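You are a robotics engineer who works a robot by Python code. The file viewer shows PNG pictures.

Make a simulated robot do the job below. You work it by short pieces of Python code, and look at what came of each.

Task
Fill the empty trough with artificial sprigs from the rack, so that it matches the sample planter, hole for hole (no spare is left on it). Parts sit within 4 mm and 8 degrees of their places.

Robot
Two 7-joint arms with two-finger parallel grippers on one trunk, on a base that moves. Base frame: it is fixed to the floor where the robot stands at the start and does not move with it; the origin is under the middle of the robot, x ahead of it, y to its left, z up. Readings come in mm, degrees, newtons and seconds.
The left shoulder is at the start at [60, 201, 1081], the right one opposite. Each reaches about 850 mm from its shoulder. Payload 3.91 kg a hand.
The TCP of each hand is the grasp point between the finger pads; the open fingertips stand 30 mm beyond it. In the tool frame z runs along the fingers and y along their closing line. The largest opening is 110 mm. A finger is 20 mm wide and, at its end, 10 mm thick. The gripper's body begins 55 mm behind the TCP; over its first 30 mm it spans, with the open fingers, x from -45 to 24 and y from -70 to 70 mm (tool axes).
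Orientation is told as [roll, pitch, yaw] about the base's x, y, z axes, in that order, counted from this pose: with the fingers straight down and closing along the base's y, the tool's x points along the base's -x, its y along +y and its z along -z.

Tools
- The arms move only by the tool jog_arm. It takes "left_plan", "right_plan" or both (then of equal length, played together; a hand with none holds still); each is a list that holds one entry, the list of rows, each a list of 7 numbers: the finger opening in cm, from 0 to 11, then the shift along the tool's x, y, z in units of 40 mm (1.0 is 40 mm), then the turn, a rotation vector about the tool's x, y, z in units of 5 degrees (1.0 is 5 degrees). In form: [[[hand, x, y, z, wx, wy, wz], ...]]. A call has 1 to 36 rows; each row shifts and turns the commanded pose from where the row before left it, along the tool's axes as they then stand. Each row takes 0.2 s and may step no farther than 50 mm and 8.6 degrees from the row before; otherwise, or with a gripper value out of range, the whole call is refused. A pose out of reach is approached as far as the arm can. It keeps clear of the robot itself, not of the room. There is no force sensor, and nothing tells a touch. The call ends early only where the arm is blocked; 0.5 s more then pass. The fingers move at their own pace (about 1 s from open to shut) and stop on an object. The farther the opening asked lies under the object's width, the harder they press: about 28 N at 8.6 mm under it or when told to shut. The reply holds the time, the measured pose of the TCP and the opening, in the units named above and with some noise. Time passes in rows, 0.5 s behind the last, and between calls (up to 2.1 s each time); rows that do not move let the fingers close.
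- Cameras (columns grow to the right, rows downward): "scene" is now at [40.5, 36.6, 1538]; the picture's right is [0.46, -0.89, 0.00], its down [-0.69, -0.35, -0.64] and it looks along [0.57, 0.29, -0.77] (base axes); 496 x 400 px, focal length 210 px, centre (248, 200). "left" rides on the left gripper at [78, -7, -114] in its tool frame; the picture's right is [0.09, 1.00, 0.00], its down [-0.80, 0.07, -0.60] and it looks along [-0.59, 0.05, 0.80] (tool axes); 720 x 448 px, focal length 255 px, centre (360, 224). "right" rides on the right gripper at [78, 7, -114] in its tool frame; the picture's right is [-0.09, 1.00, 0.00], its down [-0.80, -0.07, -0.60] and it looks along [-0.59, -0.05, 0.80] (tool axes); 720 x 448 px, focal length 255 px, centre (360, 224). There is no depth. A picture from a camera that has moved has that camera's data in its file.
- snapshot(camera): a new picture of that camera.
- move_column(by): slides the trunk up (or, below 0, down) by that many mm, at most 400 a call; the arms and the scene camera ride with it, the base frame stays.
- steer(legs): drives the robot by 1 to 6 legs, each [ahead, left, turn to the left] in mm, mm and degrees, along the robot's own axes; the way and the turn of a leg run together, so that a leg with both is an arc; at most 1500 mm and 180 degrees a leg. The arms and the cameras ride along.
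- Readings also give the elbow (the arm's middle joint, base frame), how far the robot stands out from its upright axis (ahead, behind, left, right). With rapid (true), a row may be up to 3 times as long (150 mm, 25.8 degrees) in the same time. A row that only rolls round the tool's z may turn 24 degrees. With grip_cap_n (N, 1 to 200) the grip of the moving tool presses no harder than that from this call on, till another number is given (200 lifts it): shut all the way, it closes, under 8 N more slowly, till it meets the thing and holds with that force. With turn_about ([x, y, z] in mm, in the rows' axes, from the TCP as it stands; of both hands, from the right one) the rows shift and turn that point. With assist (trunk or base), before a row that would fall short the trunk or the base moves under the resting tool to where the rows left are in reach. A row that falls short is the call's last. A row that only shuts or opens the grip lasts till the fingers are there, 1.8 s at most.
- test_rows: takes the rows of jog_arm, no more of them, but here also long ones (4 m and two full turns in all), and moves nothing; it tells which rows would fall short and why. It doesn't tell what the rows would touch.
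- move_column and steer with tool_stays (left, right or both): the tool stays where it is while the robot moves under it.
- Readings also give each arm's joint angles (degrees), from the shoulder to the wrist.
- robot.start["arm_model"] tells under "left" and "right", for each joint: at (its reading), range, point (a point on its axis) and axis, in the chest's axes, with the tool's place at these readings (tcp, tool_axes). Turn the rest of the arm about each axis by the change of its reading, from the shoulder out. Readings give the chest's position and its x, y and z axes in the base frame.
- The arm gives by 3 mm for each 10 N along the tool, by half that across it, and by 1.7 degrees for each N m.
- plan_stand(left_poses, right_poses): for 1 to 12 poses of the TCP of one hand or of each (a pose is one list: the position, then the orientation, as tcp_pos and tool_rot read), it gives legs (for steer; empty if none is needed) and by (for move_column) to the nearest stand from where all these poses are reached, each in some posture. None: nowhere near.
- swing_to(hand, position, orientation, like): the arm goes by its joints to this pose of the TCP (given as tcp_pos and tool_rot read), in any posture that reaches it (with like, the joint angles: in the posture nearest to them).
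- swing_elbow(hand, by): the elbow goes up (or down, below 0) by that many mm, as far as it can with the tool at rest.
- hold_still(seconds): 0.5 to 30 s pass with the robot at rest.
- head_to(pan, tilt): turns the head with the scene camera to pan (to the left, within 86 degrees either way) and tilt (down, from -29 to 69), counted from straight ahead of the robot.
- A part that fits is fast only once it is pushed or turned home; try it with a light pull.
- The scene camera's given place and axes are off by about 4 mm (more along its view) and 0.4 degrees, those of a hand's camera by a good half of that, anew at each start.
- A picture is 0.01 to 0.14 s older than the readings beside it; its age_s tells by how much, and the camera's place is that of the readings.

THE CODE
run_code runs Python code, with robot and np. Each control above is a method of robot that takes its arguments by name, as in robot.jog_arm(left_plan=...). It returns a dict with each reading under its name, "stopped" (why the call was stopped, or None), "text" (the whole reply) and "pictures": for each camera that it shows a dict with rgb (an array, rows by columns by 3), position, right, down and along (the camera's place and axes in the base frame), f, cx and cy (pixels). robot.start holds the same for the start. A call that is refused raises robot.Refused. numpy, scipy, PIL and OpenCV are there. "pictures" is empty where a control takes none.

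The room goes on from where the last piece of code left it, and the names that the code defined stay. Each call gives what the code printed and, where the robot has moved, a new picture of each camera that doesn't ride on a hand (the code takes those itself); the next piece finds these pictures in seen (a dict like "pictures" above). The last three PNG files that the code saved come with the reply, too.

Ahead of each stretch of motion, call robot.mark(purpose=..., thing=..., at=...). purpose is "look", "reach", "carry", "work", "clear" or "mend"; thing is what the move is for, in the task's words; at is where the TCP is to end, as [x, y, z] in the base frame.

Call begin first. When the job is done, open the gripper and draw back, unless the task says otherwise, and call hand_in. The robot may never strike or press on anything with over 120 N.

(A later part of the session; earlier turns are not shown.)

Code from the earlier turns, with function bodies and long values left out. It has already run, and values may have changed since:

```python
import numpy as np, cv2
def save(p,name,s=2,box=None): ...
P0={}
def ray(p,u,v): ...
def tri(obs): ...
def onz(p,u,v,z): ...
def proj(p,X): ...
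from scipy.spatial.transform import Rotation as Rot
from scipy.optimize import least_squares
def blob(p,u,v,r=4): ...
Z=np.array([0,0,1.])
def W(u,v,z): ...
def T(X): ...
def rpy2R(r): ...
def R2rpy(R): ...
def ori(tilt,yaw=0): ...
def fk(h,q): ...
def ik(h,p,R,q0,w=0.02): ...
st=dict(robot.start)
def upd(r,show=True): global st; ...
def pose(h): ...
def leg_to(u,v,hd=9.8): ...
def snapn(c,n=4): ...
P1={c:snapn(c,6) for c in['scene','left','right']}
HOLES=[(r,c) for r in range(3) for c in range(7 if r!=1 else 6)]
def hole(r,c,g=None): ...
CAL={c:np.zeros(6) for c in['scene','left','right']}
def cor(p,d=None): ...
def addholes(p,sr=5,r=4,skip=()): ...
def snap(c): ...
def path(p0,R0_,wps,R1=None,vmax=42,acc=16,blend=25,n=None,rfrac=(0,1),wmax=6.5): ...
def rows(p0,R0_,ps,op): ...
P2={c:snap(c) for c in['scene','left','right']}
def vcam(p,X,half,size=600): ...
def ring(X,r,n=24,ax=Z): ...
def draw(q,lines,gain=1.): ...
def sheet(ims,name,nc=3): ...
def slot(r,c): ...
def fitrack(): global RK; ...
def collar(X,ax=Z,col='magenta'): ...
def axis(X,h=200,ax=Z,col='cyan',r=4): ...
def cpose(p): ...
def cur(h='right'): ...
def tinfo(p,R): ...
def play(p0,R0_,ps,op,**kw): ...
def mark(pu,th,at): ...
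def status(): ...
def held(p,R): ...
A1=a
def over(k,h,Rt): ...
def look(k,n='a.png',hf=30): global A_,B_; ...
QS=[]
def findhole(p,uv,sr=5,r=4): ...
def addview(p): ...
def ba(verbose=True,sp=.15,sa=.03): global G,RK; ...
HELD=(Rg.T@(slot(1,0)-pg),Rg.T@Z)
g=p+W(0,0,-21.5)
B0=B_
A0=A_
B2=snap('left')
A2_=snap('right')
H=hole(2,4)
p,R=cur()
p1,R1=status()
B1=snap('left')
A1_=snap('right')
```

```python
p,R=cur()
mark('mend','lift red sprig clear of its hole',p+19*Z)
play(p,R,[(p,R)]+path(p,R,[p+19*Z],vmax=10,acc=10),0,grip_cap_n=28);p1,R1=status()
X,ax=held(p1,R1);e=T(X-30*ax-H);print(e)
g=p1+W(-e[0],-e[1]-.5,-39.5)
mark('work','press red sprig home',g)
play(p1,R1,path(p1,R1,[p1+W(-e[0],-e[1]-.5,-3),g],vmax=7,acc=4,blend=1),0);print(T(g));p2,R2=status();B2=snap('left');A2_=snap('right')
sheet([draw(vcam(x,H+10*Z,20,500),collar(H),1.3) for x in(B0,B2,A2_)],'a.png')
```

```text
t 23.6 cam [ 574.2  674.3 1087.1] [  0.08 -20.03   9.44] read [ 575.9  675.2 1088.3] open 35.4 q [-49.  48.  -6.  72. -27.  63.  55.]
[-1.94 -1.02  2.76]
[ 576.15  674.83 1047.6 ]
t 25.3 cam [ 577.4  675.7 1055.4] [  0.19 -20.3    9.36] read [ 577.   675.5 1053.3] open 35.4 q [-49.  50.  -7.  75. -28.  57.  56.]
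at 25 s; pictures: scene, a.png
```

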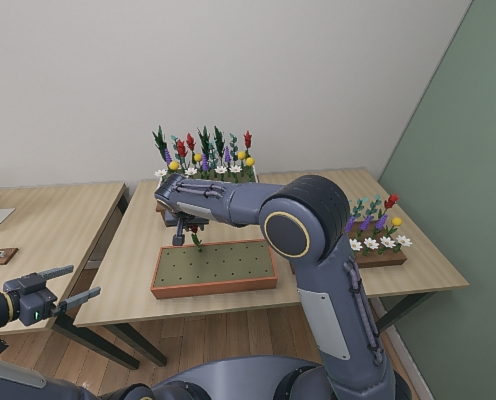

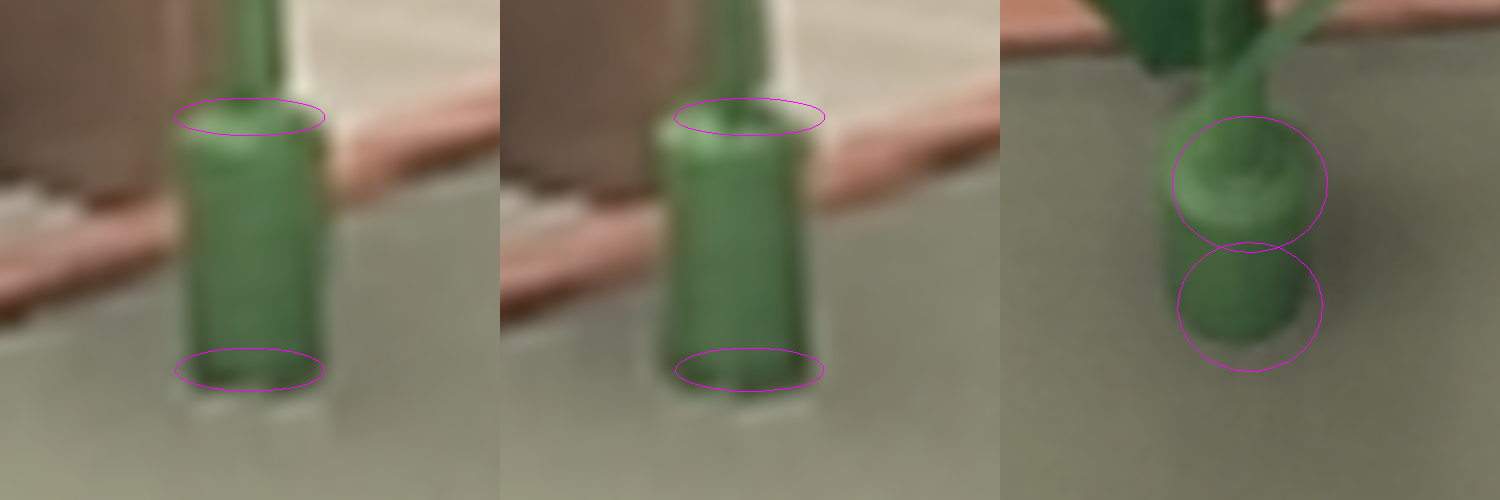

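```python
p,R=cur()
mark('work','light pull on red sprig',p+4*Z)
play(p,R,[(p+5*Z,R)],0);status();B3=snap('left')
p,R=cur()
play(p,R,[(p,R),(p+2.5*Z,R),(p+5*Z,R)],0,grip_cap_n=1);status();B4=snap('left')
sheet([draw(vcam(x,H+10*Z,20,500),collar(H),1.3) for x in(B2,B3,B4)],'a.png')
```

```text
t 25.7 cam [ 577.3  676.3 1052.9] [ -0.07 -20.27   9.51] read [ 577.4  675.8 1053.3] open 35.4 q [-49.  50.  -7.  74. -28.  58.  56.]
t 26.8 cam [ 576.5  675.4 1057.6] [  0.16 -19.93   9.45] read [ 576.5  674.9 1058.3] open 36.6 q [-49.  50.  -6.  74. -27.  58.  56.]
at 27 s; pictures: scene, a.png
```

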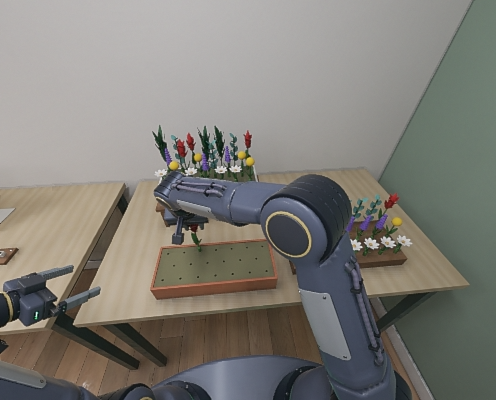

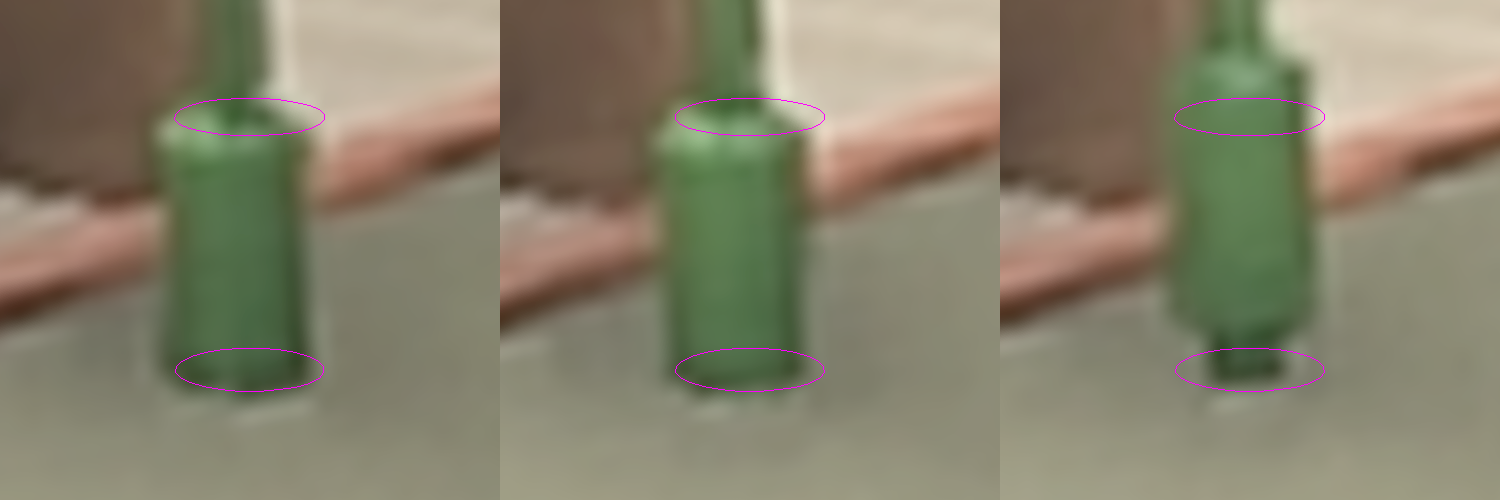

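```python
ENV={'R':[(100,182,18.5)],'G':[(50,202,24)],'E':[(45,172,20)],'L':[(72,143,13)],'Y':[(82,112,15)],'D':[(58,82,23)]}
def env(kind): return ENV[kind]+[(0,22,6),(22,ENV[kind][0][0],3)]
RACK={(r,c):k for r,s in enumerate(['YYYDDDD','RRLLLLY','GGGEEER']) for c,k in enumerate(s)}
del RACK[(1,0)]
WANT={(r,c):k for r,s in enumerate(['DYDLDDY'[::-1],'LRYELY'[::-1],'GERGGER'[::-1]]) for c,k in enumerate(s)}
DONE={}
YOFF=2.2
def boxpts(x0,x1,y0,y1,z0,z1,s=5):
    g=np.stack(np.meshgrid(*[np.linspace(a,b,max(2,int((b-a)/s)+1)) for a,b in((x0,x1),(y0,y1),(z0,z1))],indexing='ij'),-1)
    m=np.ones(g.shape[:3],bool);m[1:-1,1:-1,1:-1]=False
    return g[m]
BODY=np.vstack([boxpts(-45,24,-70,70,-85,-55,7),boxpts(-47,32,-75,75,-130,-85,10),boxpts(-45,45,-45,45,-220,-130,15),boxpts(60,112,-15,29,-150,-100,7)])
def handpts(o):
    F=[]
    for t,z0,z1 in((10,8,30),(17,-22,8),(23,-55,-22)):
        b=boxpts(-10,10,o/2,o/2+t,z0,z1,4);F+=[b,b*[1,-1,1]]
    return np.vstack(F+[BODY])+[0,YOFF,0]
def clear(ps,op,heldk=None,skip=(),H_=None):
    """smallest gap of hand and of held sprig to the other things"""
    items=[(('rack',k),slot(*k),v) for k,v in RACK.items()]+[(('trough',k),hole(*k),v) for k,v in DONE.items()]
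    items=[i for i in items if i[0] not in skip]
    C=np.array([[*X[:2],X[2]+a,X[2]+b,r] for n,X,k in items for a,b,r in env(k)]);N=[n for n,X,k in items for _ in env(k)]
    BX={'rackboard':(490,692,-75,352,843,883),'troughbox':(452,610,420,822,843,914),'sample':(780,980,430,880,843,1230),'table':(400,1100,-260,1045,700,844)}
    best=[(999,),(999,)];H_=HELD if H_ is None else H_
    for i,(p,R) in enumerate(ps):
        o=op[i] if hasattr(op,'__len__') else op
        P=p+handpts(o)@R.T;P=P[P[:,2]<1260]
        if len(P):
            dr=np.linalg.norm(P[:,None,:2]-C[:,:2],axis=2)-C[:,4];dz=np.maximum(C[:,2]-P[:,2:],P[:,2:]-C[:,3])
            d=np.where((dr<0)&(dz<0),np.maximum(dr,dz),np.hypot(dr.clip(0),dz.clip(0))).min(0)
            if d.min()<best[0][0]:best[0]=(round(d.min(),1),N[d.argmin()],i)
            Q=T(P)
            for n,b in BX.items():
                b=np.array(b).reshape(3,2);d=np.linalg.norm(np.maximum(b[:,0]-Q,Q-b[:,1]).clip(0),axis=1).min()
                if d<best[0][0]:best[0]=(round(d,1),n,i)
        if heldk:
            X=p+R@H_[0]
            for a,b,r in env(heldk)+[(-30,0,2.5)]:
                dr=np.linalg.norm(X[:2]-C[:,:2],axis=1)-C[:,4]-r;dz=np.maximum(C[:,2]-X[2]-b,X[2]+a-C[:,3])
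                d=np.where((dr<0)&(dz<0),np.maximum(dr,dz),np.hypot(dr.clip(0),dz.clip(0)))
                if d.min()<best[1][0]:best[1]=(round(d.min(),1),N[d.argmin()],i)
    return best
def gpose(X,h,zc,R): return X+h*Z-R@np.array([0,YOFF,zc])
def scan(where,k,h,zc,tilts,yaws,op):
    X=slot(*k) if where=='rack' else hole(*k)
    for t in tilts:
        print(where,k,'tilt',t,[(y,float(clear([(gpose(X,h,zc,ori(t,y)),ori(t,y))],op,skip=[(where,k)])[0][0])) for y in yaws])
DONE[(2,4)]='R'
scan('rack',(1,1),135,10,[10,20],[-30,0,30,45,60,90],46)
scan('rack',(2,0),150,10,[10,20],[-30,0,30,45,60,90],58)
scan('trough',(2,3),150,10,[10,20],[-30,0,30,45,60,90],56)
```

```text
rack (1, 1) tilt 10 [(-30, 0.8), (0, 7.1), (30, 0.8), (45, -1.8), (60, -5.8), (90, -5.7)]
rack (1, 1) tilt 20 [(-30, 4.2), (0, 7.1), (30, 4.3), (45, -1.0), (60, -6.3), (90, -8.9)]
rack (2, 0) tilt 10 [(-30, -2.7), (0, -15.9), (30, -11.0), (45, -0.7), (60, 7.8), (90, 7.9)]
rack (2, 0) tilt 20 [(-30, -4.9), (0, -15.7), (30, -17.4), (45, -7.7), (60, -0.9), (90, 0.9)]
trough (2, 3) tilt 10 [(-30, -4.5), (0, -7.4), (30, -0.5), (45, 7.7), (60, 16.6), (90, 32.5)]
trough (2, 3) tilt 20 [(-30, -8.5), (0, -7.4), (30, -2.7), (45, 4.8), (60, 13.7), (90, 30.1)]
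at 27 s; pictures: none, as the robot has not moved
```

```python
p,R=cur()
mark('work','seat red sprig',p-5.5*Z)
play(p,R,[(p-3*Z,R),(p-5.5*Z,R)],0,grip_cap_n=10)
p,R=cur();mark('clear','red sprig',p)
play(p,R,[(p,R)],46)
p,R=cur();Rg=ori(20);g=gpose(slot(1,1),135,10,Rg)
ps=path(p,R,[p+W(-45,0,70),g+W(-40,0,85),g],Rg,blend=40)
print(clear(ps,46,skip=[('rack',(1,1))]),clear(ps,46),len(ps))
mark('reach','red sprig in the rack',g)
play(p,R,ps,46);print(T(g));p,R=status()
def grasp_view(k,h=110,hf=105,n='a.png',extra=[]):
    global A_
    A_=snap('right');p,R=cpose(A_)
    mid=[([p+R@[0,YOFF,z] for z in(-20,30)],'yellow')]
    sheet([draw(vcam(A_,slot(*k)+h*Z,hf,700),collar(slot(*k))+axis(slot(*k))+mid,1.5)]+extra,n)
B_=snap('left');S_=snap('scene')
grasp_view((1,1),extra=[draw(vcam(x,H+90*Z,110,700),collar(H)+[([H,H+180*Z],'cyan')],1.3) for x in(S_,B_)])
```

```text
[(np.float64(4.4), ('trough', (2, 4)), 0), (999,)] [(np.float64(4.4), ('trough', (2, 4)), 0), (999,)] 16
[ 588.35  258.26 1026.44]
t 32.9 cam [ 588.2  258.6 1024.9] [  0.05 -20.01   9.97] read [ 587.9  259.6 1024. ] open 46.4 q [-10.  20. -19. 101. -16.  38.  -0.]
at 34 s; pictures: scene
```

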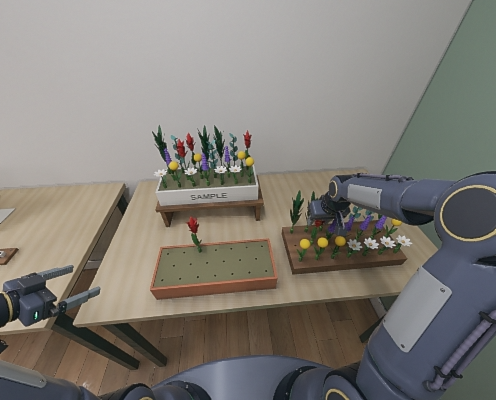

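View /workdir/runs/start0/a.png

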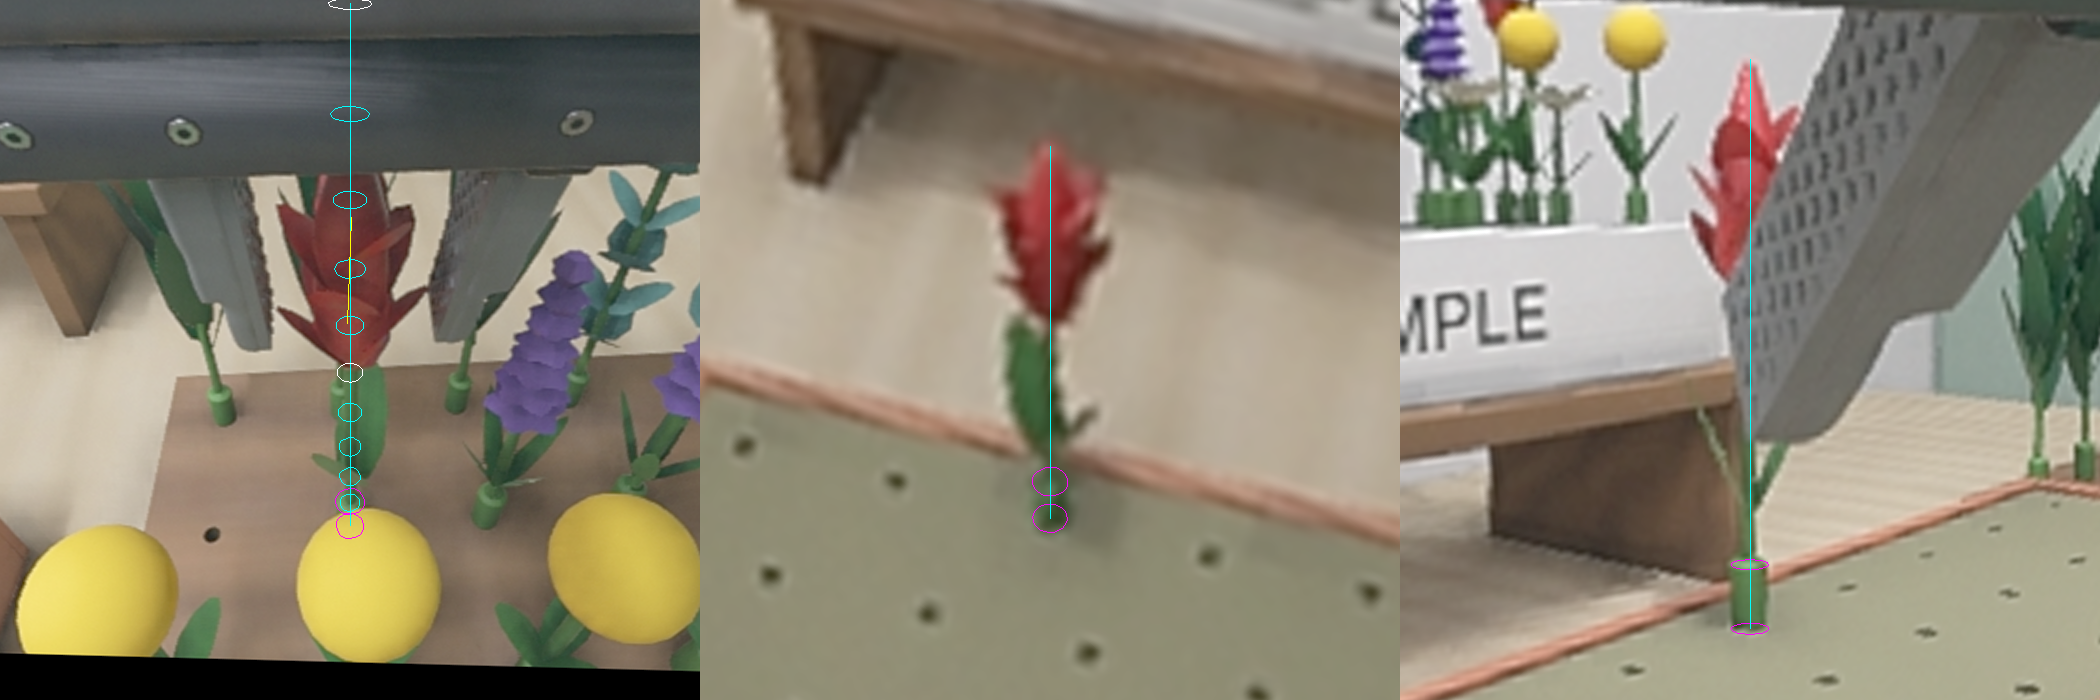

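```python
def refine(p):
    """the picture's pose, corrected by the holes it shows"""
    c=cor(p);ob=[]
    for ks,fn in(([k for k in HOLES if k not in DONE],hole),([(r,c_) for r in range(3) for c_ in range(7) if (r,c_) not in RACK],slot)):
        for k in ks:
            X=fn(*k)
            if (X-c['position'])@c['along']<30: continue
            uv0=proj(c,X);rad=np.abs(proj(c,ring(X,3.5))-uv0).max()
            if rad>16: continue
            with np.errstate(all='ignore'): uv=findhole(p,uv0,max(3,int(rad*.7)),int(np.ceil(rad+1.2)))
            if uv is not None: ob.append((X,uv))
    if not ob: return dict(p,nh=0,dcal=np.zeros(6))
    Xs=np.array([o[0] for o in ob]);uvs=np.array([o[1] for o in ob])
    f=lambda d:np.r_[((proj(cor(p,CAL[p['cam']]+d),Xs)-uvs)/.15).ravel(),d/[.8,.8,.8,.12,.12,.12]]
    s=least_squares(f,np.zeros(6),loss='soft_l1',f_scale=2)
    q=cor(p,s.x);q['nh']=len(ob);q['dcal']=s.x;q['rms']=np.sqrt((s.fun[:-6]**2).mean())*.15
    return q
def green(im):
    im=im.astype(float)+4;return np.clip(((im[...,1]-im[...,0])/(im[...,1]+im[...,0])-.045)/.09,0,1)
def silh(q,X,ax,top=21):
    m=np.zeros(q['rgb'].shape[:2],np.uint8)
    for parts in ([ring(X,6,ax=ax),ring(X+top*ax,6,ax=ax)],[ring(X,2.5,ax=ax),ring(X-26*ax,2.5,ax=ax),ring(X-30*ax,.8,ax=ax)]):
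        cv2.fillConvexPoly(m,cv2.convexHull(((proj(q,np.vstack(parts))-.5)*16).astype(np.int32)),255,cv2.LINE_AA,4)
    return m/255.
def fitheld(p,X,ax):
    """pixel shift of collar and pick against the model, as a level shift in mm"""
    q=vcam(p,X-8*ax,32,320);gm=cv2.GaussianBlur(green(q['rgb']),(0,0),1);m=cv2.GaussianBlur(silh(q,X,ax),(0,0),2.5)
    w=cv2.dilate((m>.3).astype(np.uint8),np.ones((23,23),np.uint8)).astype(float);w[:int(proj(q,X+14*ax)[1])]=0
    pad=25;gp=np.pad(gm,pad,mode='edge').astype(np.float32)
    e=cv2.matchTemplate(gp,m.astype(np.float32),cv2.TM_SQDIFF,mask=w.astype(np.float32))
    j,i=np.unravel_index(e.argmin(),e.shape)
    uv=proj(q,X-8*ax)+[i-pad,j-pad];Y=onz(q,*uv,(X-8*ax)[2])
    return Y-(X-8*ax),e.min()/w.sum()
def hover_look(k,n='a.png'):
    global A_,B_,ERR
    A_=refine(snap('right'));B_=refine(snap('left'));p,R=cpose(A_);X,ax=held(p,R);H=hole(*k)
    d,sc=fitheld(A_,X,ax);X2=X+d
    ERR=T(X2-30*ax-H)
    ln=collar(X2,ax)+[(ring(X2-26*ax,2.5,ax=ax),'yellow'),(ring(X2-30*ax,.5,ax=ax),'red'),(ring(H,3.5),'cyan')]
    c=(H+X+10*ax)/2
    sheet([draw(vcam(x,c,36,600),ln,1.3) for x in(A_,B_)],n)
    print('holes',A_['nh'],B_['nh'],'dcal',A_['dcal'],'in-hand shift',T(d),'score',round(sc,3),'ERR',ERR,'axis',np.degrees(T(ax)[:2]).round(1))
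def grip(k,cap=25,shift=(0,0,0)):
    global HELD,KIND,WID
    p,R=cur();KIND=RACK.pop(k);g=p+W(*shift)
    play(p,R,[(g,R)] if not any(shift) else [(g,R),(g,R)],0 if not any(shift) else [st['right_opening'],0],grip_cap_n=cap)
    p,R=cpose(refine(snap('right')));HELD=(R.T@(slot(*k)-p),R.T@Z);WID=st['right_opening']
    print('gripped',KIND,WID,HELD[0])
NAME=dict(R='red sprig',G='green leaf sprig',E='eucalyptus sprig',L='lavender sprig',Y='yellow sprig',D='daisy sprig')
def carry(k,vias,Rt=None,h=9,rfrac=(.25,.85),run=True,vmax=42,blend=30,lift=52):
    """vias: (u,v,z of the pick's tip)"""
    assert WANT[k]==KIND and k not in DONE
    p,R=cur();Rt=R if Rt is None else Rt
    tipT=HELD[0]-30*HELD[1];t0=p+R@tipT
    wp=[t0+lift*Z]+[W(*v) for v in vias]+[hole(*k)+h*Z]
    ps=path(t0,R,wp,Rt,vmax=vmax,acc=12,rfrac=rfrac,blend=[14]+[blend]*len(vias))
    ps=[(t-Q@tipT,Q) for t,Q in ps]
    cl=clear(ps,WID,KIND);rw=np.array(rows(p,R,ps,0));mx=np.linalg.norm(rw[:,1:4],axis=1).max()*40
    tt=robot.test_rows(right_plan=[rw.tolist()])['text']
    print('carry',len(ps),round(mx),cl,tt)
    if run:
        assert cl[0][0]>1 and cl[1][0]>1 and 'every row' in tt
        mark('carry',NAME[KIND],ps[-1][0]);play(p,R,ps,0);status()
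grip((1,1))
carry((2,0),[(588,330,930),(580,440,930)])
hover_look((2,0))
```

```text
gripped R 38.2 [ 45.38   2.02 134.97]
carry 10 38 [(np.float64(10.9), ('rack', (1, 2)), 0), (np.float64(21.5), ('rack', (2, 1)), 1)] every row is in reach
t 37.2 cam [ 576.   451.5 1091.9] [  0.09 -19.77   9.88] read [ 576.2  451.9 1091.9] open 38.2 q [-37.  24. -16.  97. -24.  51.  33.]
holes 6 14 dcal [ 0.56 -0.11  0.55 -0.03 -0.07 -0.04] in-hand shift [ 0.38 -1.03  0.  ] score 0.04 ERR [0.07 0.19 8.77] axis [ 0. -0.]
at 37 s; pictures: scene, a.png
```

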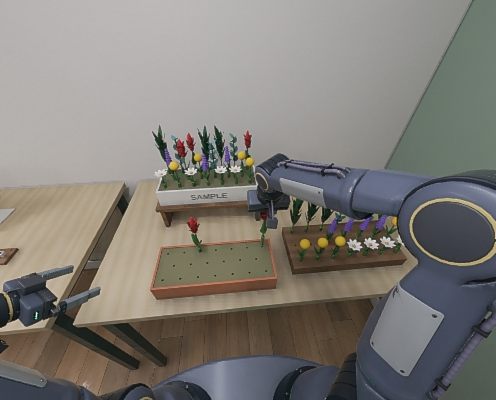

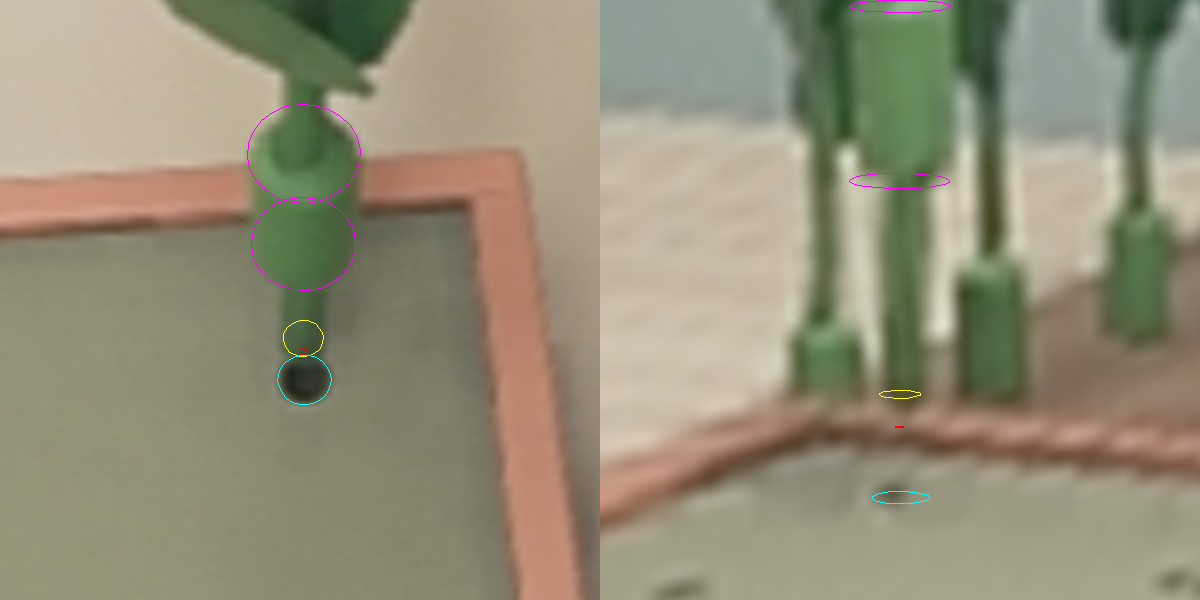

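```python
def insert(k,press=2.5,extra=(0,0)):
    global B_
    p,R=cur();e=ERR+np.r_[extra,0]
    g=p+W(-e[0],-e[1],-e[2]-30-press)
    mark('carry',NAME[KIND]+' into its hole',g)
    play(p,R,path(p,R,[p+W(-e[0],-e[1],-e[2]*.5),g],vmax=10,acc=5,blend=1),0)
    a=refine(snap('right'));B_=refine(snap('left'));p2,R2=cpose(a);X,ax=held(p2,R2)
    print('short by',T(p2-g).round(1),'collar-hole',T(X-hole(*k)).round(1),'open',st['right_opening'])
    return [draw(vcam(x,hole(*k)+12*Z,30,450),collar(hole(*k)),1.3) for x in(a,B_)]
def release(k,op):
    p,R=cur();mark('clear',NAME[KIND],p);DONE[k]=KIND
    play(p,R,[(p,R)],op)
ims=insert((2,0))
sheet(ims,'a.png')
print(pose('right')[0])
X=slot(2,0)
sheet([draw(vcam(x,X+115*Z,100,600),axis(X),1.7) for x in(P0['right'],P2['right'],P2['left'],A1,P1['scene'],A_)],'b.png')
```

```text
short by [ 0.6 -0.4  1.2] collar-hole [-0.2  0.5 -1. ] open 38.2
[ 491.6  543.  1051.4]
at 39 s; pictures: scene, a.png, b.png
```

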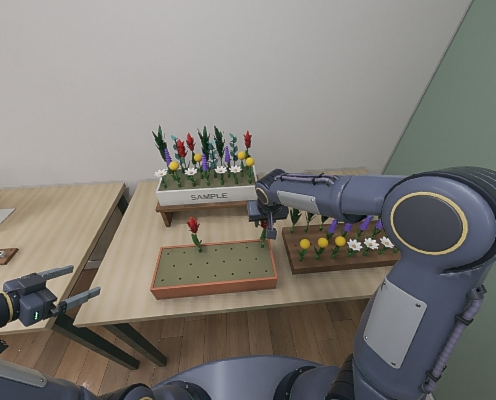

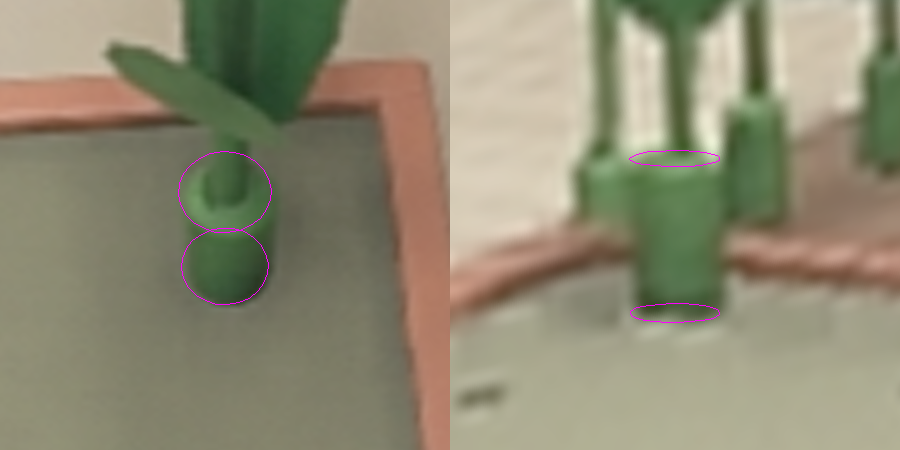

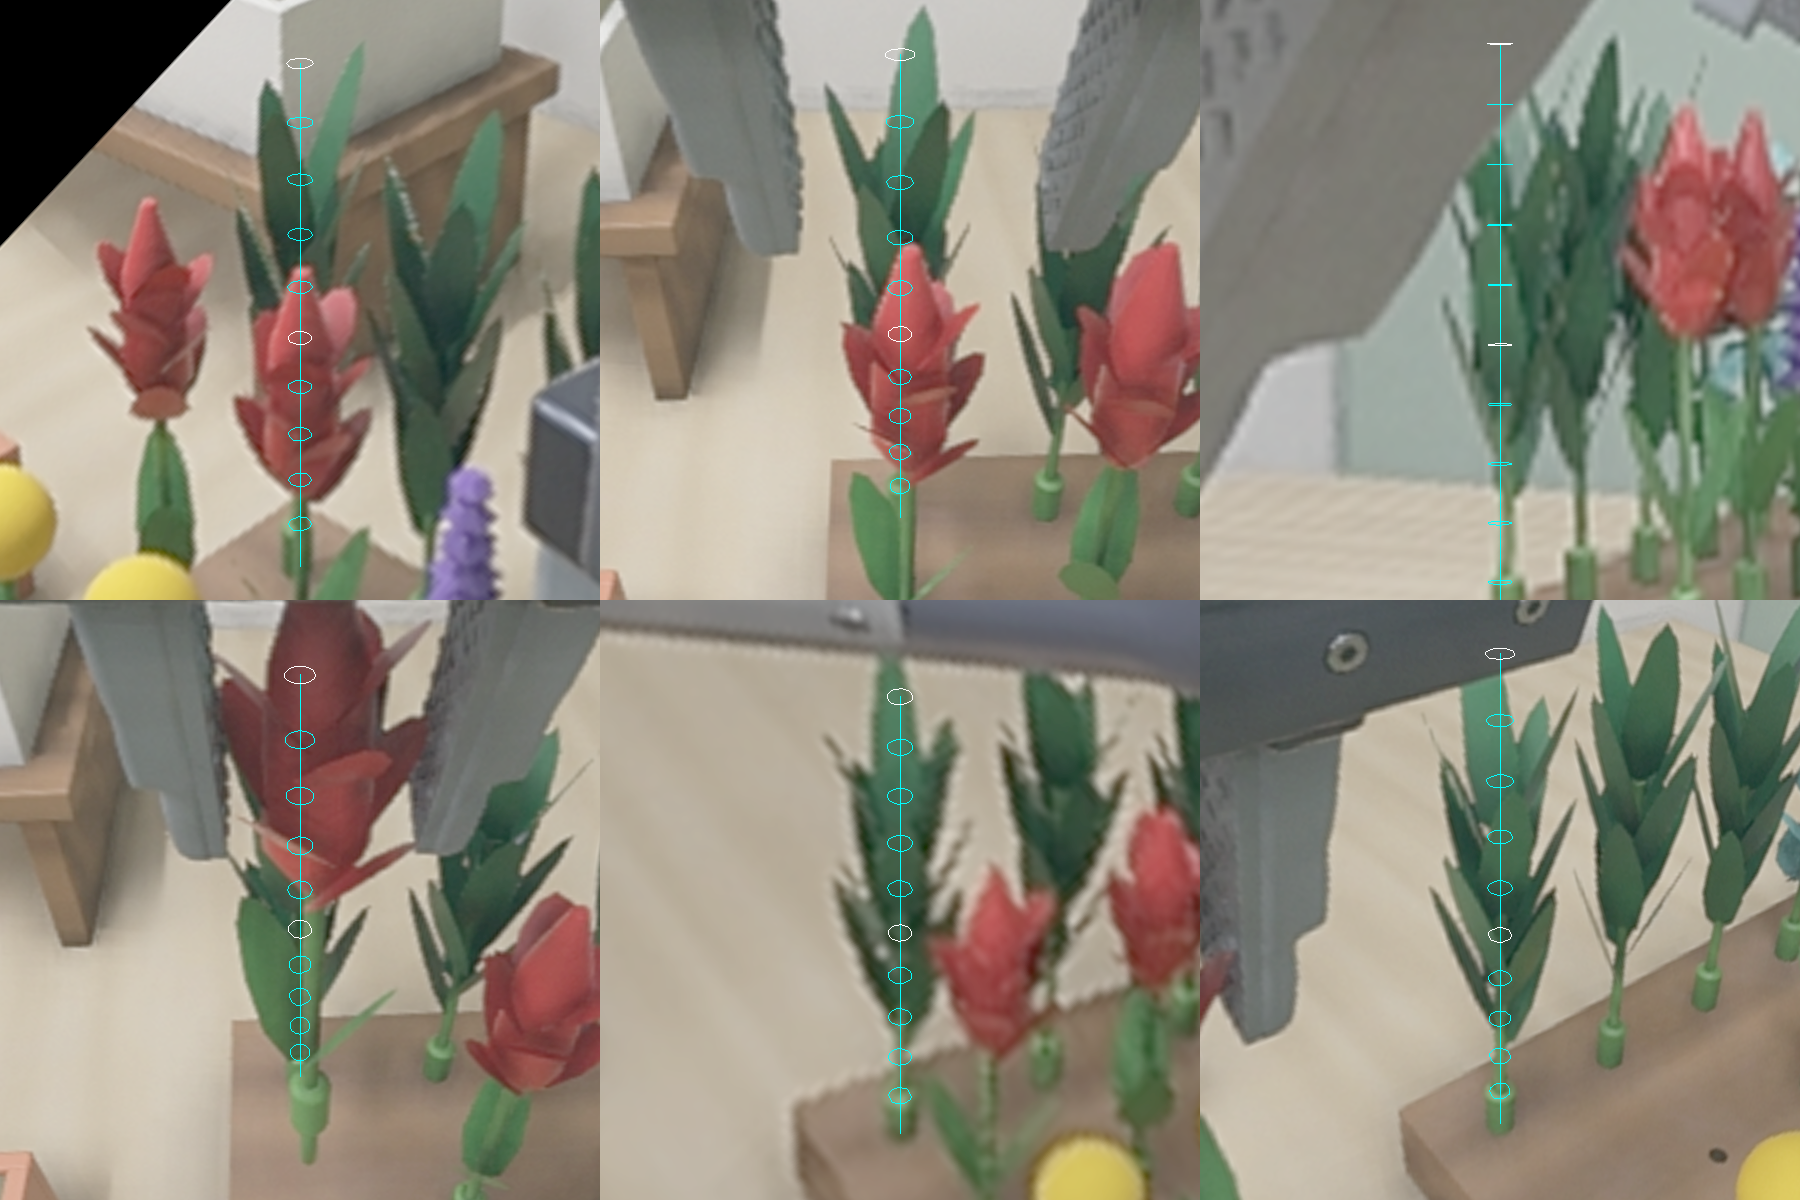

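```python
DONE[(2,0)]='R'
for k in [(2,0),(2,1),(2,2),(2,3),(2,4),(2,5)]:
    sv=dict(RACK)
    for c in range(k[1]):RACK.pop((2,c))
    scan('rack',k,160 if k[1]<3 else 135,10,[12,18],[-90,-60,-45,0,45,60,75,90],58 if k[1]<3 else 50)
    RACK.update(sv)
qq=np.array(st['right_joint angles']);ch=np.array(st['chest position']);CA=np.array(st['chest axes']).T
def iktest(p,R):
    q,e=ik('right',CA.T@(p-ch),CA.T@R,qq);return q.round(),round(e,1)
for X,h in [(slot(2,0),160),(slot(2,0),240),(slot(2,2),240),(slot(2,3),215),(slot(2,4),215),(slot(2,5),215),(slot(2,6),215),(hole(2,6),200),(hole(2,5),175)]:
    print(T(X).round(),h,[(t,y,iktest(gpose(X,h,10,ori(t,y)),ori(t,y))[0][3]) for t,y in[(15,0),(15,45),(15,75),(15,-45),(15,-75),(25,0)]])
```

```text
rack (2, 0) tilt 12 [(-90, 30.4), (-60, 14.3), (-45, 5.0), (0, -11.1), (45, -0.7), (60, 8.7), (75, 16.6), (90, 16.6)]
rack (2, 0) tilt 18 [(-90, 28.9), (-60, 12.5), (-45, 3.2), (0, -10.9), (45, -3.7), (60, 3.6), (75, 11.9), (90, 12.4)]
rack (2, 1) tilt 12 [(-90, 30.4), (-60, 14.3), (-45, 5.0), (0, -11.1), (45, -0.7), (60, 8.7), (75, 16.6), (90, 16.6)]
rack (2, 1) tilt 18 [(-90, 28.9), (-60, 12.5), (-45, 3.2), (0, -10.9), (45, -3.7), (60, 3.6), (75, 11.9), (90, 12.4)]
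rack (2, 2) tilt 12 [(-90, 12.3), (-60, 17.1), (-45, 9.0), (0, -5.8), (45, 9.4), (60, 17.4), (75, 12.2), (90, 12.3)]
rack (2, 2) tilt 18 [(-90, 12.3), (-60, 16.5), (-45, 7.2), (0, -5.9), (45, 7.6), (60, 16.8), (75, 12.9), (90, 12.3)]
rack (2, 3) tilt 12 [(-90, 9.3), (-60, 11.2), (-45, 9.7), (0, -5.3), (45, 4.2), (60, 11.5), (75, 7.6), (90, 9.3)]
rack (2, 3) tilt 18 [(-90, 9.3), (-60, 10.0), (-45, 8.0), (0, -5.3), (45, 0.4), (60, 8.9), (75, 7.4), (90, 9.3)]
rack (2, 4) tilt 12 [(-90, 9.3), (-60, 11.2), (-45, 9.7), (0, -5.3), (45, 4.2), (60, 11.5), (75, 7.6), (90, 9.3)]
rack (2, 4) tilt 18 [(-90, 9.3), (-60, 10.0), (-45, 8.0), (0, -5.3), (45, 0.4), (60, 8.9), (75, 7.4), (90, 9.3)]
rack (2, 5) tilt 12 [(-90, 9.3), (-60, 11.2), (-45, 11.2), (0, -6.3), (45, 3.9), (60, 11.5), (75, 7.6), (90, 9.3)]
rack (2, 5) tilt 18 [(-90, 9.3), (-60, 10.0), (-45, 9.5), (0, -6.4), (45, -0.7), (60, 7.4), (75, 7.4), (90, 7.4)]
[656. 321. 882.] 160 [(15, 0, np.float64(82.0)), (15, 45, np.float64(76.0)), (15, 75, np.float64(68.0)), (15, -45, np.float64(78.0)), (15, -75, np.float64(71.0)), (25, 0, np.float64(91.0))]
[656. 321. 882.] 240 [(15, 0, np.float64(72.0)), (15, 45, np.float64(66.0)), (15, 75, np.float64(58.0)), (15, -45, np.float64(69.0)), (15, -75, np.float64(61.0)), (25, 0, np.float64(83.0))]
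[656. 201. 882.] 240 [(15, 0, np.float64(66.0)), (15, 45, np.float64(57.0)), (15, 75, np.float64(46.0)), (15, -45, np.float64(65.0)), (15, -75, np.float64(59.0)), (25, 0, np.float64(77.0))]
[657. 141. 882.] 215 [(15, 0, np.float64(63.0)), (15, 45, np.float64(52.0)), (15, 75, np.float64(40.0)), (15, -45, np.float64(63.0)), (15, -75, np.float64(58.0)), (25, 0, np.float64(74.0))]
[657.  80. 882.] 215 [(15, 0, np.float64(54.0)), (15, 45, np.float64(39.0)), (15, 75, np.float64(21.0)), (15, -45, np.float64(56.0)), (15, -75, np.float64(50.0)), (25, 0, np.float64(65.0))]
[657.  20. 882.] 215 [(15, 0, np.float64(40.0)), (15, 45, np.float64(14.0)), (15, 75, np.float64(2.0)), (15, -45, np.float64(45.0)), (15, -75, np.float64(38.0)), (25, 0, np.float64(54.0))]
[658. -40. 882.] 215 [(15, 0, np.float64(14.0)), (15, 45, np.float64(2.0)), (15, 75, np.float64(2.0)), (15, -45, np.float64(27.0)), (15, -75, np.float64(17.0)), (25, 0, np.float64(37.0))]
[578. 789. 910.] 200 [(15, 0, np.float64(29.0)), (15, 45, np.float64(38.0)), (15, 75, np.float64(33.0)), (15, -45, np.float64(2.0)), (15, -75, np.float64(2.0)), (25, 0, np.float64(43.0))]
[579. 733. 910.] 175 [(15, 0, np.float64(53.0)), (15, 45, np.float64(57.0)), (15, 75, np.float64(53.0)), (15, -45, np.float64(36.0)), (15, -75, np.float64(14.0)), (25, 0, np.float64(63.0))]
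at 39 s; pictures: none, as the robot has not moved
```

```python
release((2,0),48)
p,R=cur();mark('clear','red sprig',p+60*Z)
upd(robot.move_column(by=60));status()
def reach(k,h,zc,Rg,op,vias,rfrac=(.15,.7),op0=None,run=True,blend=35,opfrac=(.2,.6),vmax=42,minc=1):
    """vias: (u,v,z) of the TCP, or callables of the goal"""
    p,R=cur();g=gpose(slot(*k),h,zc,Rg)
    wp=[v(p,g) if callable(v) else W(*v) for v in vias]+[g]
    ps=path(p,R,wp,Rg,blend=blend,rfrac=rfrac,vmax=vmax,acc=14,wmax=7.5)
    op0=st['right_opening'] if op0 is None else op0
    i0=int(len(ps)*opfrac[0]);ops=[op0]*i0+[op]*(len(ps)-i0)
    cl=clear(ps,ops);rw=rows(p,R,ps,ops);tt=robot.test_rows(right_plan=[rw])['text']
    print('reach',len(ps),cl,tt)
    if run:
        assert cl[0][0]>minc and 'every row' in tt
        mark('reach',NAME[RACK[k]]+' in the rack',g);play(p,R,ps,ops);p,R=status();print('off',T(p-g).round(1))
reach((2,0),160,10,ori(15,65),60,[lambda p,g:p+W(0,-10,45),lambda p,g:g+W(-5,-12,95)],op0=48,rfrac=(.2,.8),blend=25)
B_=snap('left')
grasp_view((2,0),h=130,extra=[draw(vcam(B_,hole(2,2)+90*Z,150,700),[([hole(*k),hole(*k)+180*Z],'cyan') for k in DONE],1.3)])
```

```text
t 41.2 cam [ 576.2  452.  1110.4] [  0.01 -19.69   9.93] read [ 576.9  449.9 1110.6] open 48.1 q [-36.  27. -17. 101. -25.  44.  34.]
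reach 18 [(np.float64(4.2), ('trough', (2, 0)), 1), (999,)] every row is in reach
t 45.4 cam [ 657.2  317.3 1051.8] [ -0.29 -15.39  74.89] read [ 657.7  316.3 1051.2] open 60.1 q [  5.  39.   1.  77.  -8.  58. -67.]
off [ 0.5 -0.3  0.1]
at 45 s; pictures: scene, a.png
```

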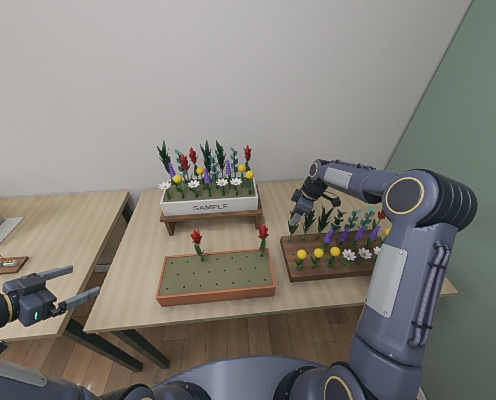

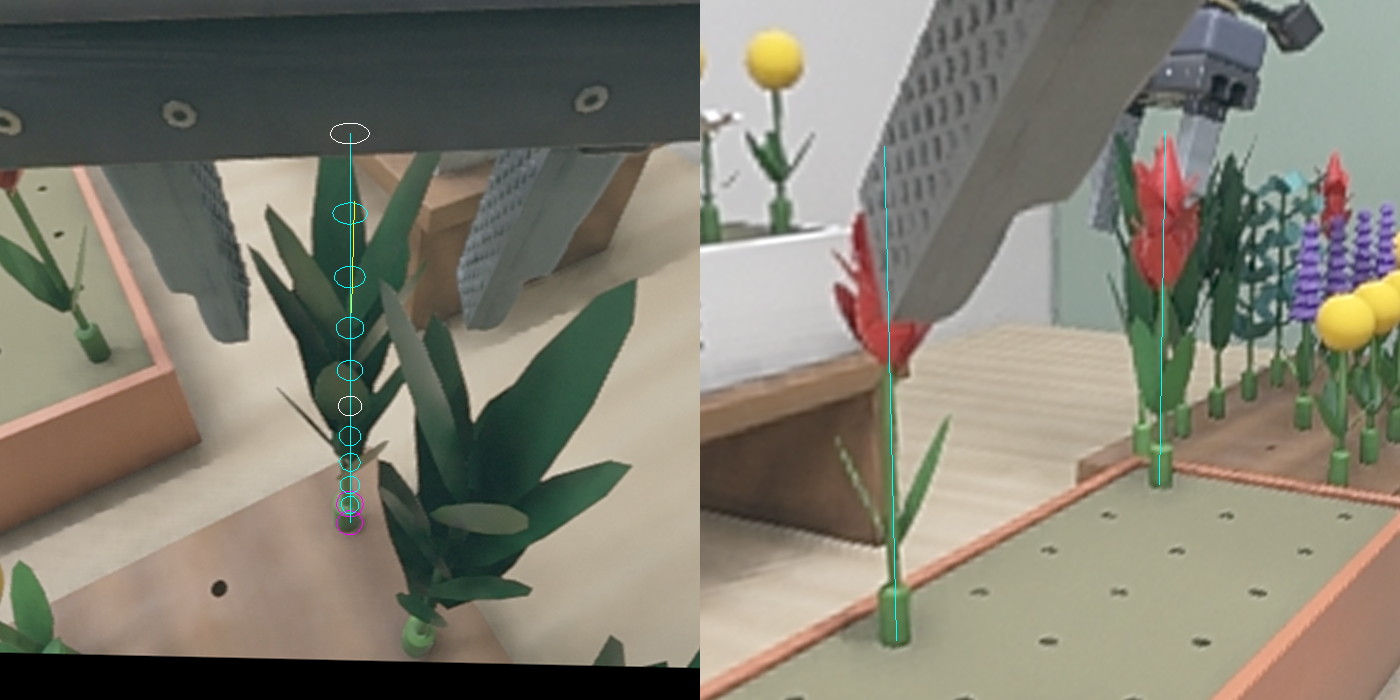

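```python
grip((2,0),cap=20)
B_=snap('left');S_=snap('scene');X=slot(2,0)
grasp_view((2,0),h=130,extra=[draw(vcam(S_,X+110*Z,130,700),[([X,X+180*Z],'cyan')],1.3)])
```

```text
gripped G 44.8 [ 41.4    3.02 164.17]
at 48 s; pictures: scene, a.png
```

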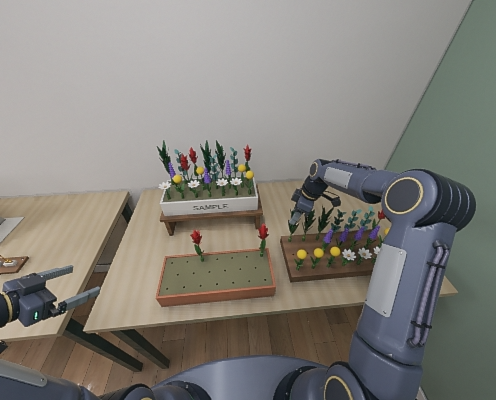

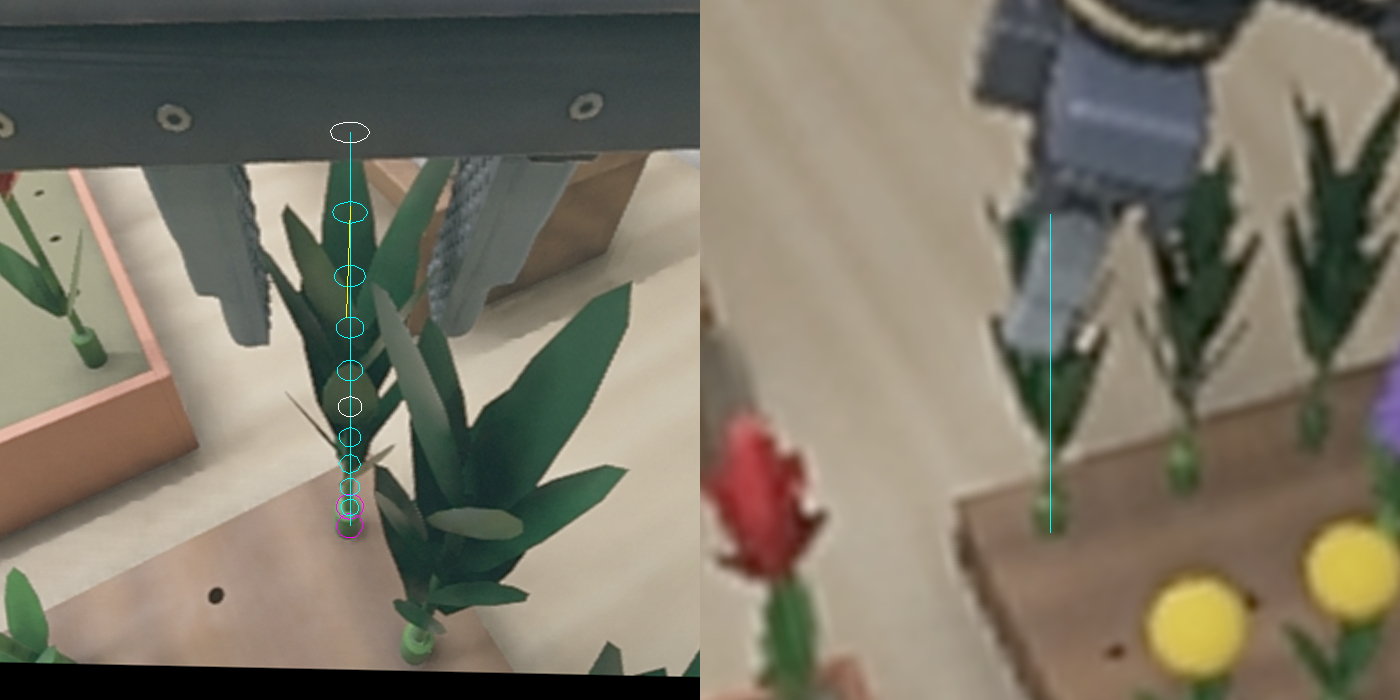

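```python
p,R=cur();g=p+82*Z
mark('carry',NAME[KIND],g)
play(p,R,path(p,R,[g],vmax=22,acc=8),0);p,R=status()
def heldview(n='a.png'):
    global A_,B_,S_
    A_=refine(snap('right'));B_=refine(snap('left'));S_=refine(snap('scene'));X,ax=held(*cpose(A_))
    ln=collar(X,ax)+[([X-30*ax,X+120*ax],'cyan')]
    QS[:]=[vcam(x,X+h*Z,hf,600) for x,h,hf in((A_,70,120),(B_,70,120),(S_,70,120),(A_,0,40),(B_,0,40),(S_,0,40))]
    sheet([draw(q,ln,1.4) for q in QS],n)
heldview()
```

```text
t 49.3 cam [ 656.1  316.1 1134.4] [ -0.36 -15.06  74.94] read [ 656.5  317.4 1135.5] open 42.3 q [  2.  34.   2.  70.  -8.  70. -65.]
at 49 s; pictures: scene, a.png
```

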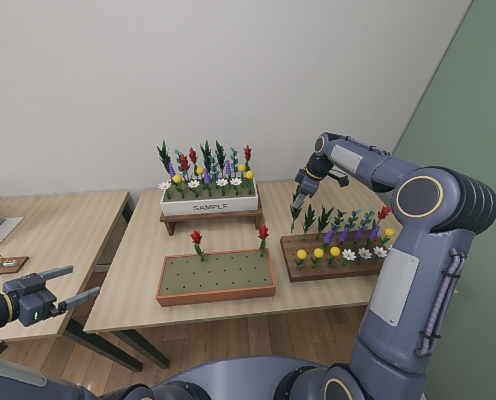

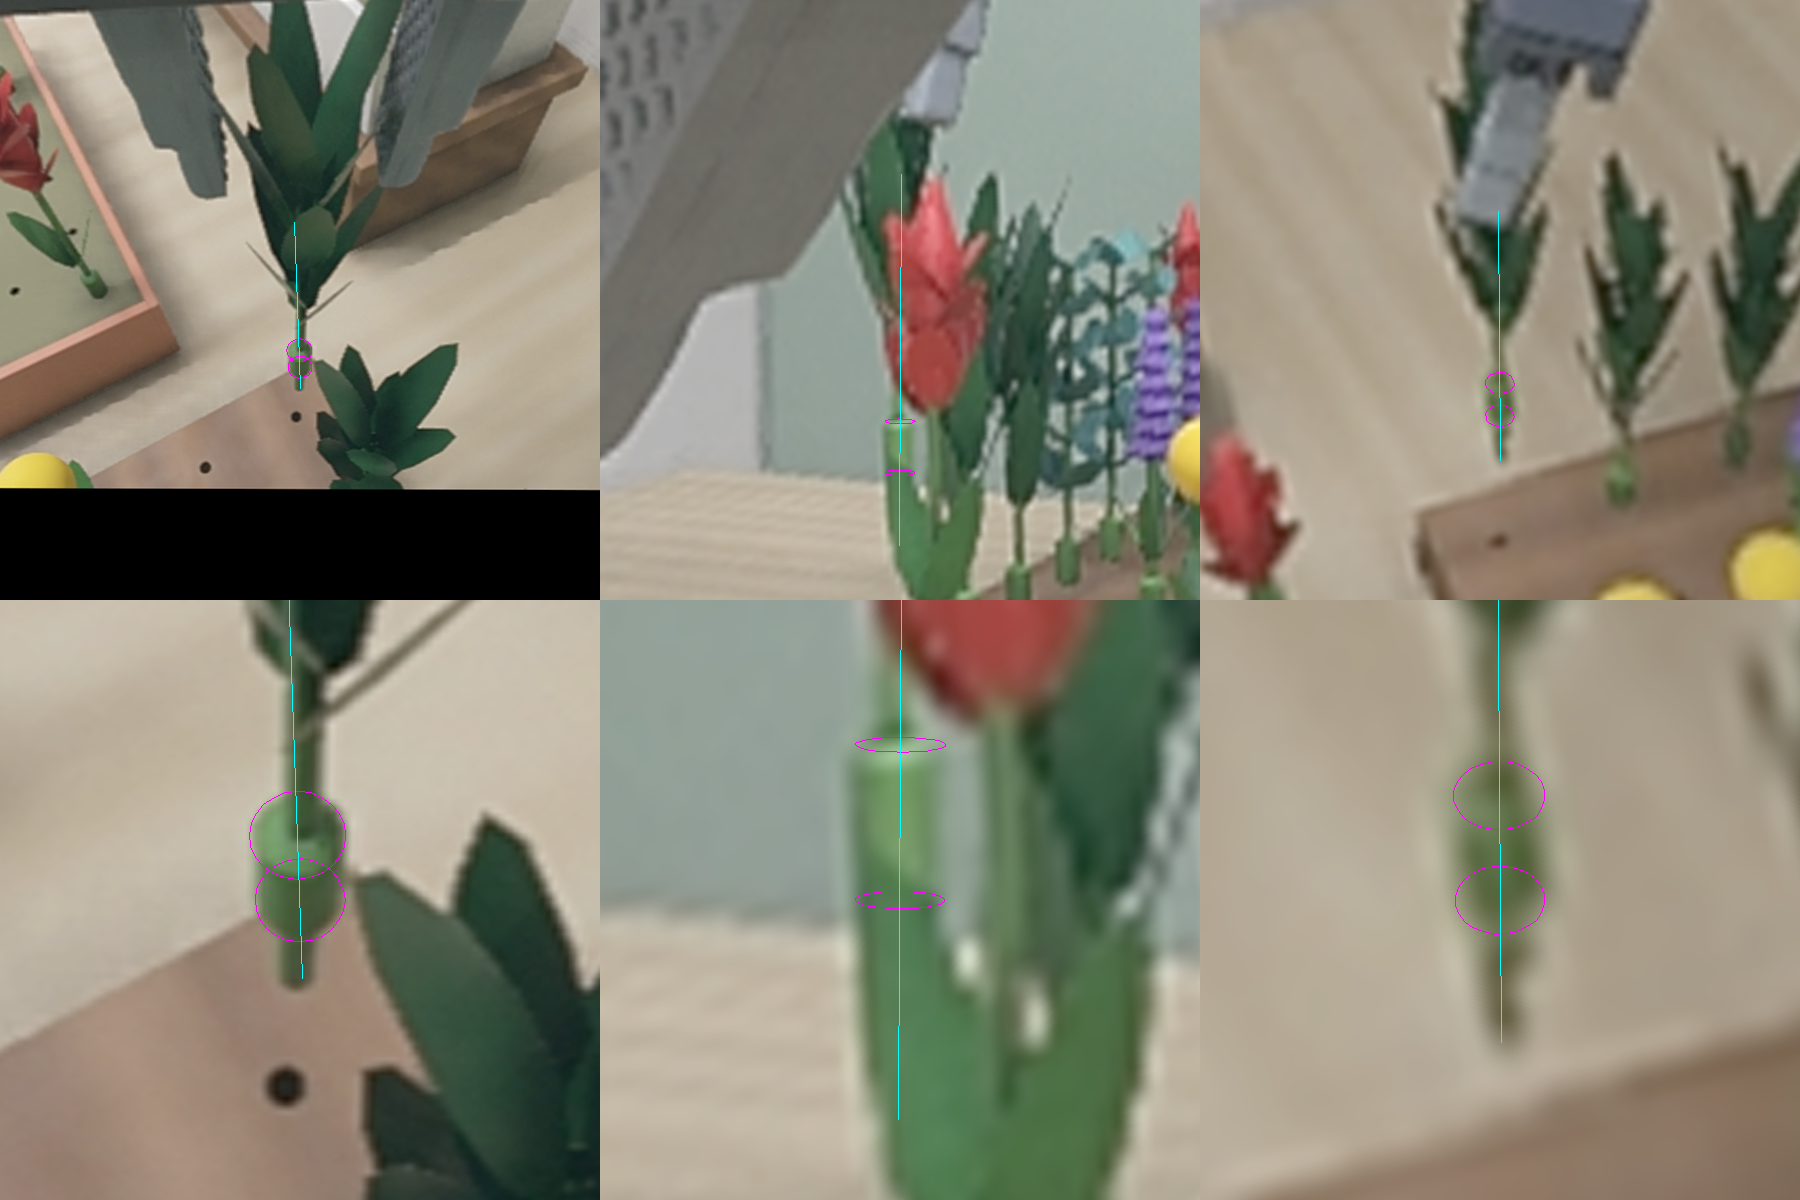

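```python
WID=st['right_opening']
def carry(k,vias,Rt=None,h=9,rfrac=(.25,.85),run=True,vmax=42,blend=30,lift=52,minc=1):
    assert WANT[k]==KIND and k not in DONE
    p,R=cur();Rt=R if Rt is None else Rt
    if not isinstance(Rt,np.ndarray):   # a yaw: turn about the upright and stand the sprig upright
        Rt=Rot.from_euler('z',Rt+9.8-R2rpy(R)[2],degrees=True).as_matrix()@R
    tipT=HELD[0]-30*HELD[1];t0=p+R@tipT
    wp=([t0+lift*Z] if lift else [])+[W(*v) for v in vias]+[hole(*k)+h*Z]
    ps=path(t0,R,wp,Rt,vmax=vmax,acc=12,rfrac=rfrac,blend=([14] if lift else [])+[blend]*len(vias))
    ps=[(t-Q@tipT,Q) for t,Q in ps]
    cl=clear(ps,WID,KIND);rw=np.array(rows(p,R,ps,0));mx=np.linalg.norm(rw[:,1:4],axis=1).max()*40
    tt=robot.test_rows(right_plan=[rw.tolist()])['text']
    print('carry',len(ps),round(mx),cl,tt)
    if run:
        assert cl[0][0]>minc and cl[1][0]>minc and 'every row' in tt
        mark('carry',NAME[KIND],ps[-1][0]);play(p,R,ps,0);status()
carry((2,6),[(648,690,932),(600,785,930)],Rt=50,lift=0,h=10,vmax=38)
hover_look((2,6))
```

```text
carry 17 36 [(np.float64(24.6), ('trough', (2, 4)), 10), (np.float64(16.3), ('rack', (2, 1)), 0)] every row is in reach
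t 53.2 cam [ 577.7  787.5 1121.7] [ -0.18 -15.22  59.57] read [ 578.9  787.  1120.9] open 42.3 q [-48.  64.  -2.  48. -13.  68.   0.]
holes 1 18 dcal [-0.6   0.72  0.45 -0.1  -0.05 -0.06] in-hand shift [0.91 1.22 0.  ] score 0.042 ERR [ 2.18  3.47 12.44] axis [-0.3  0.4]
at 53 s; pictures: scene, a.png
```

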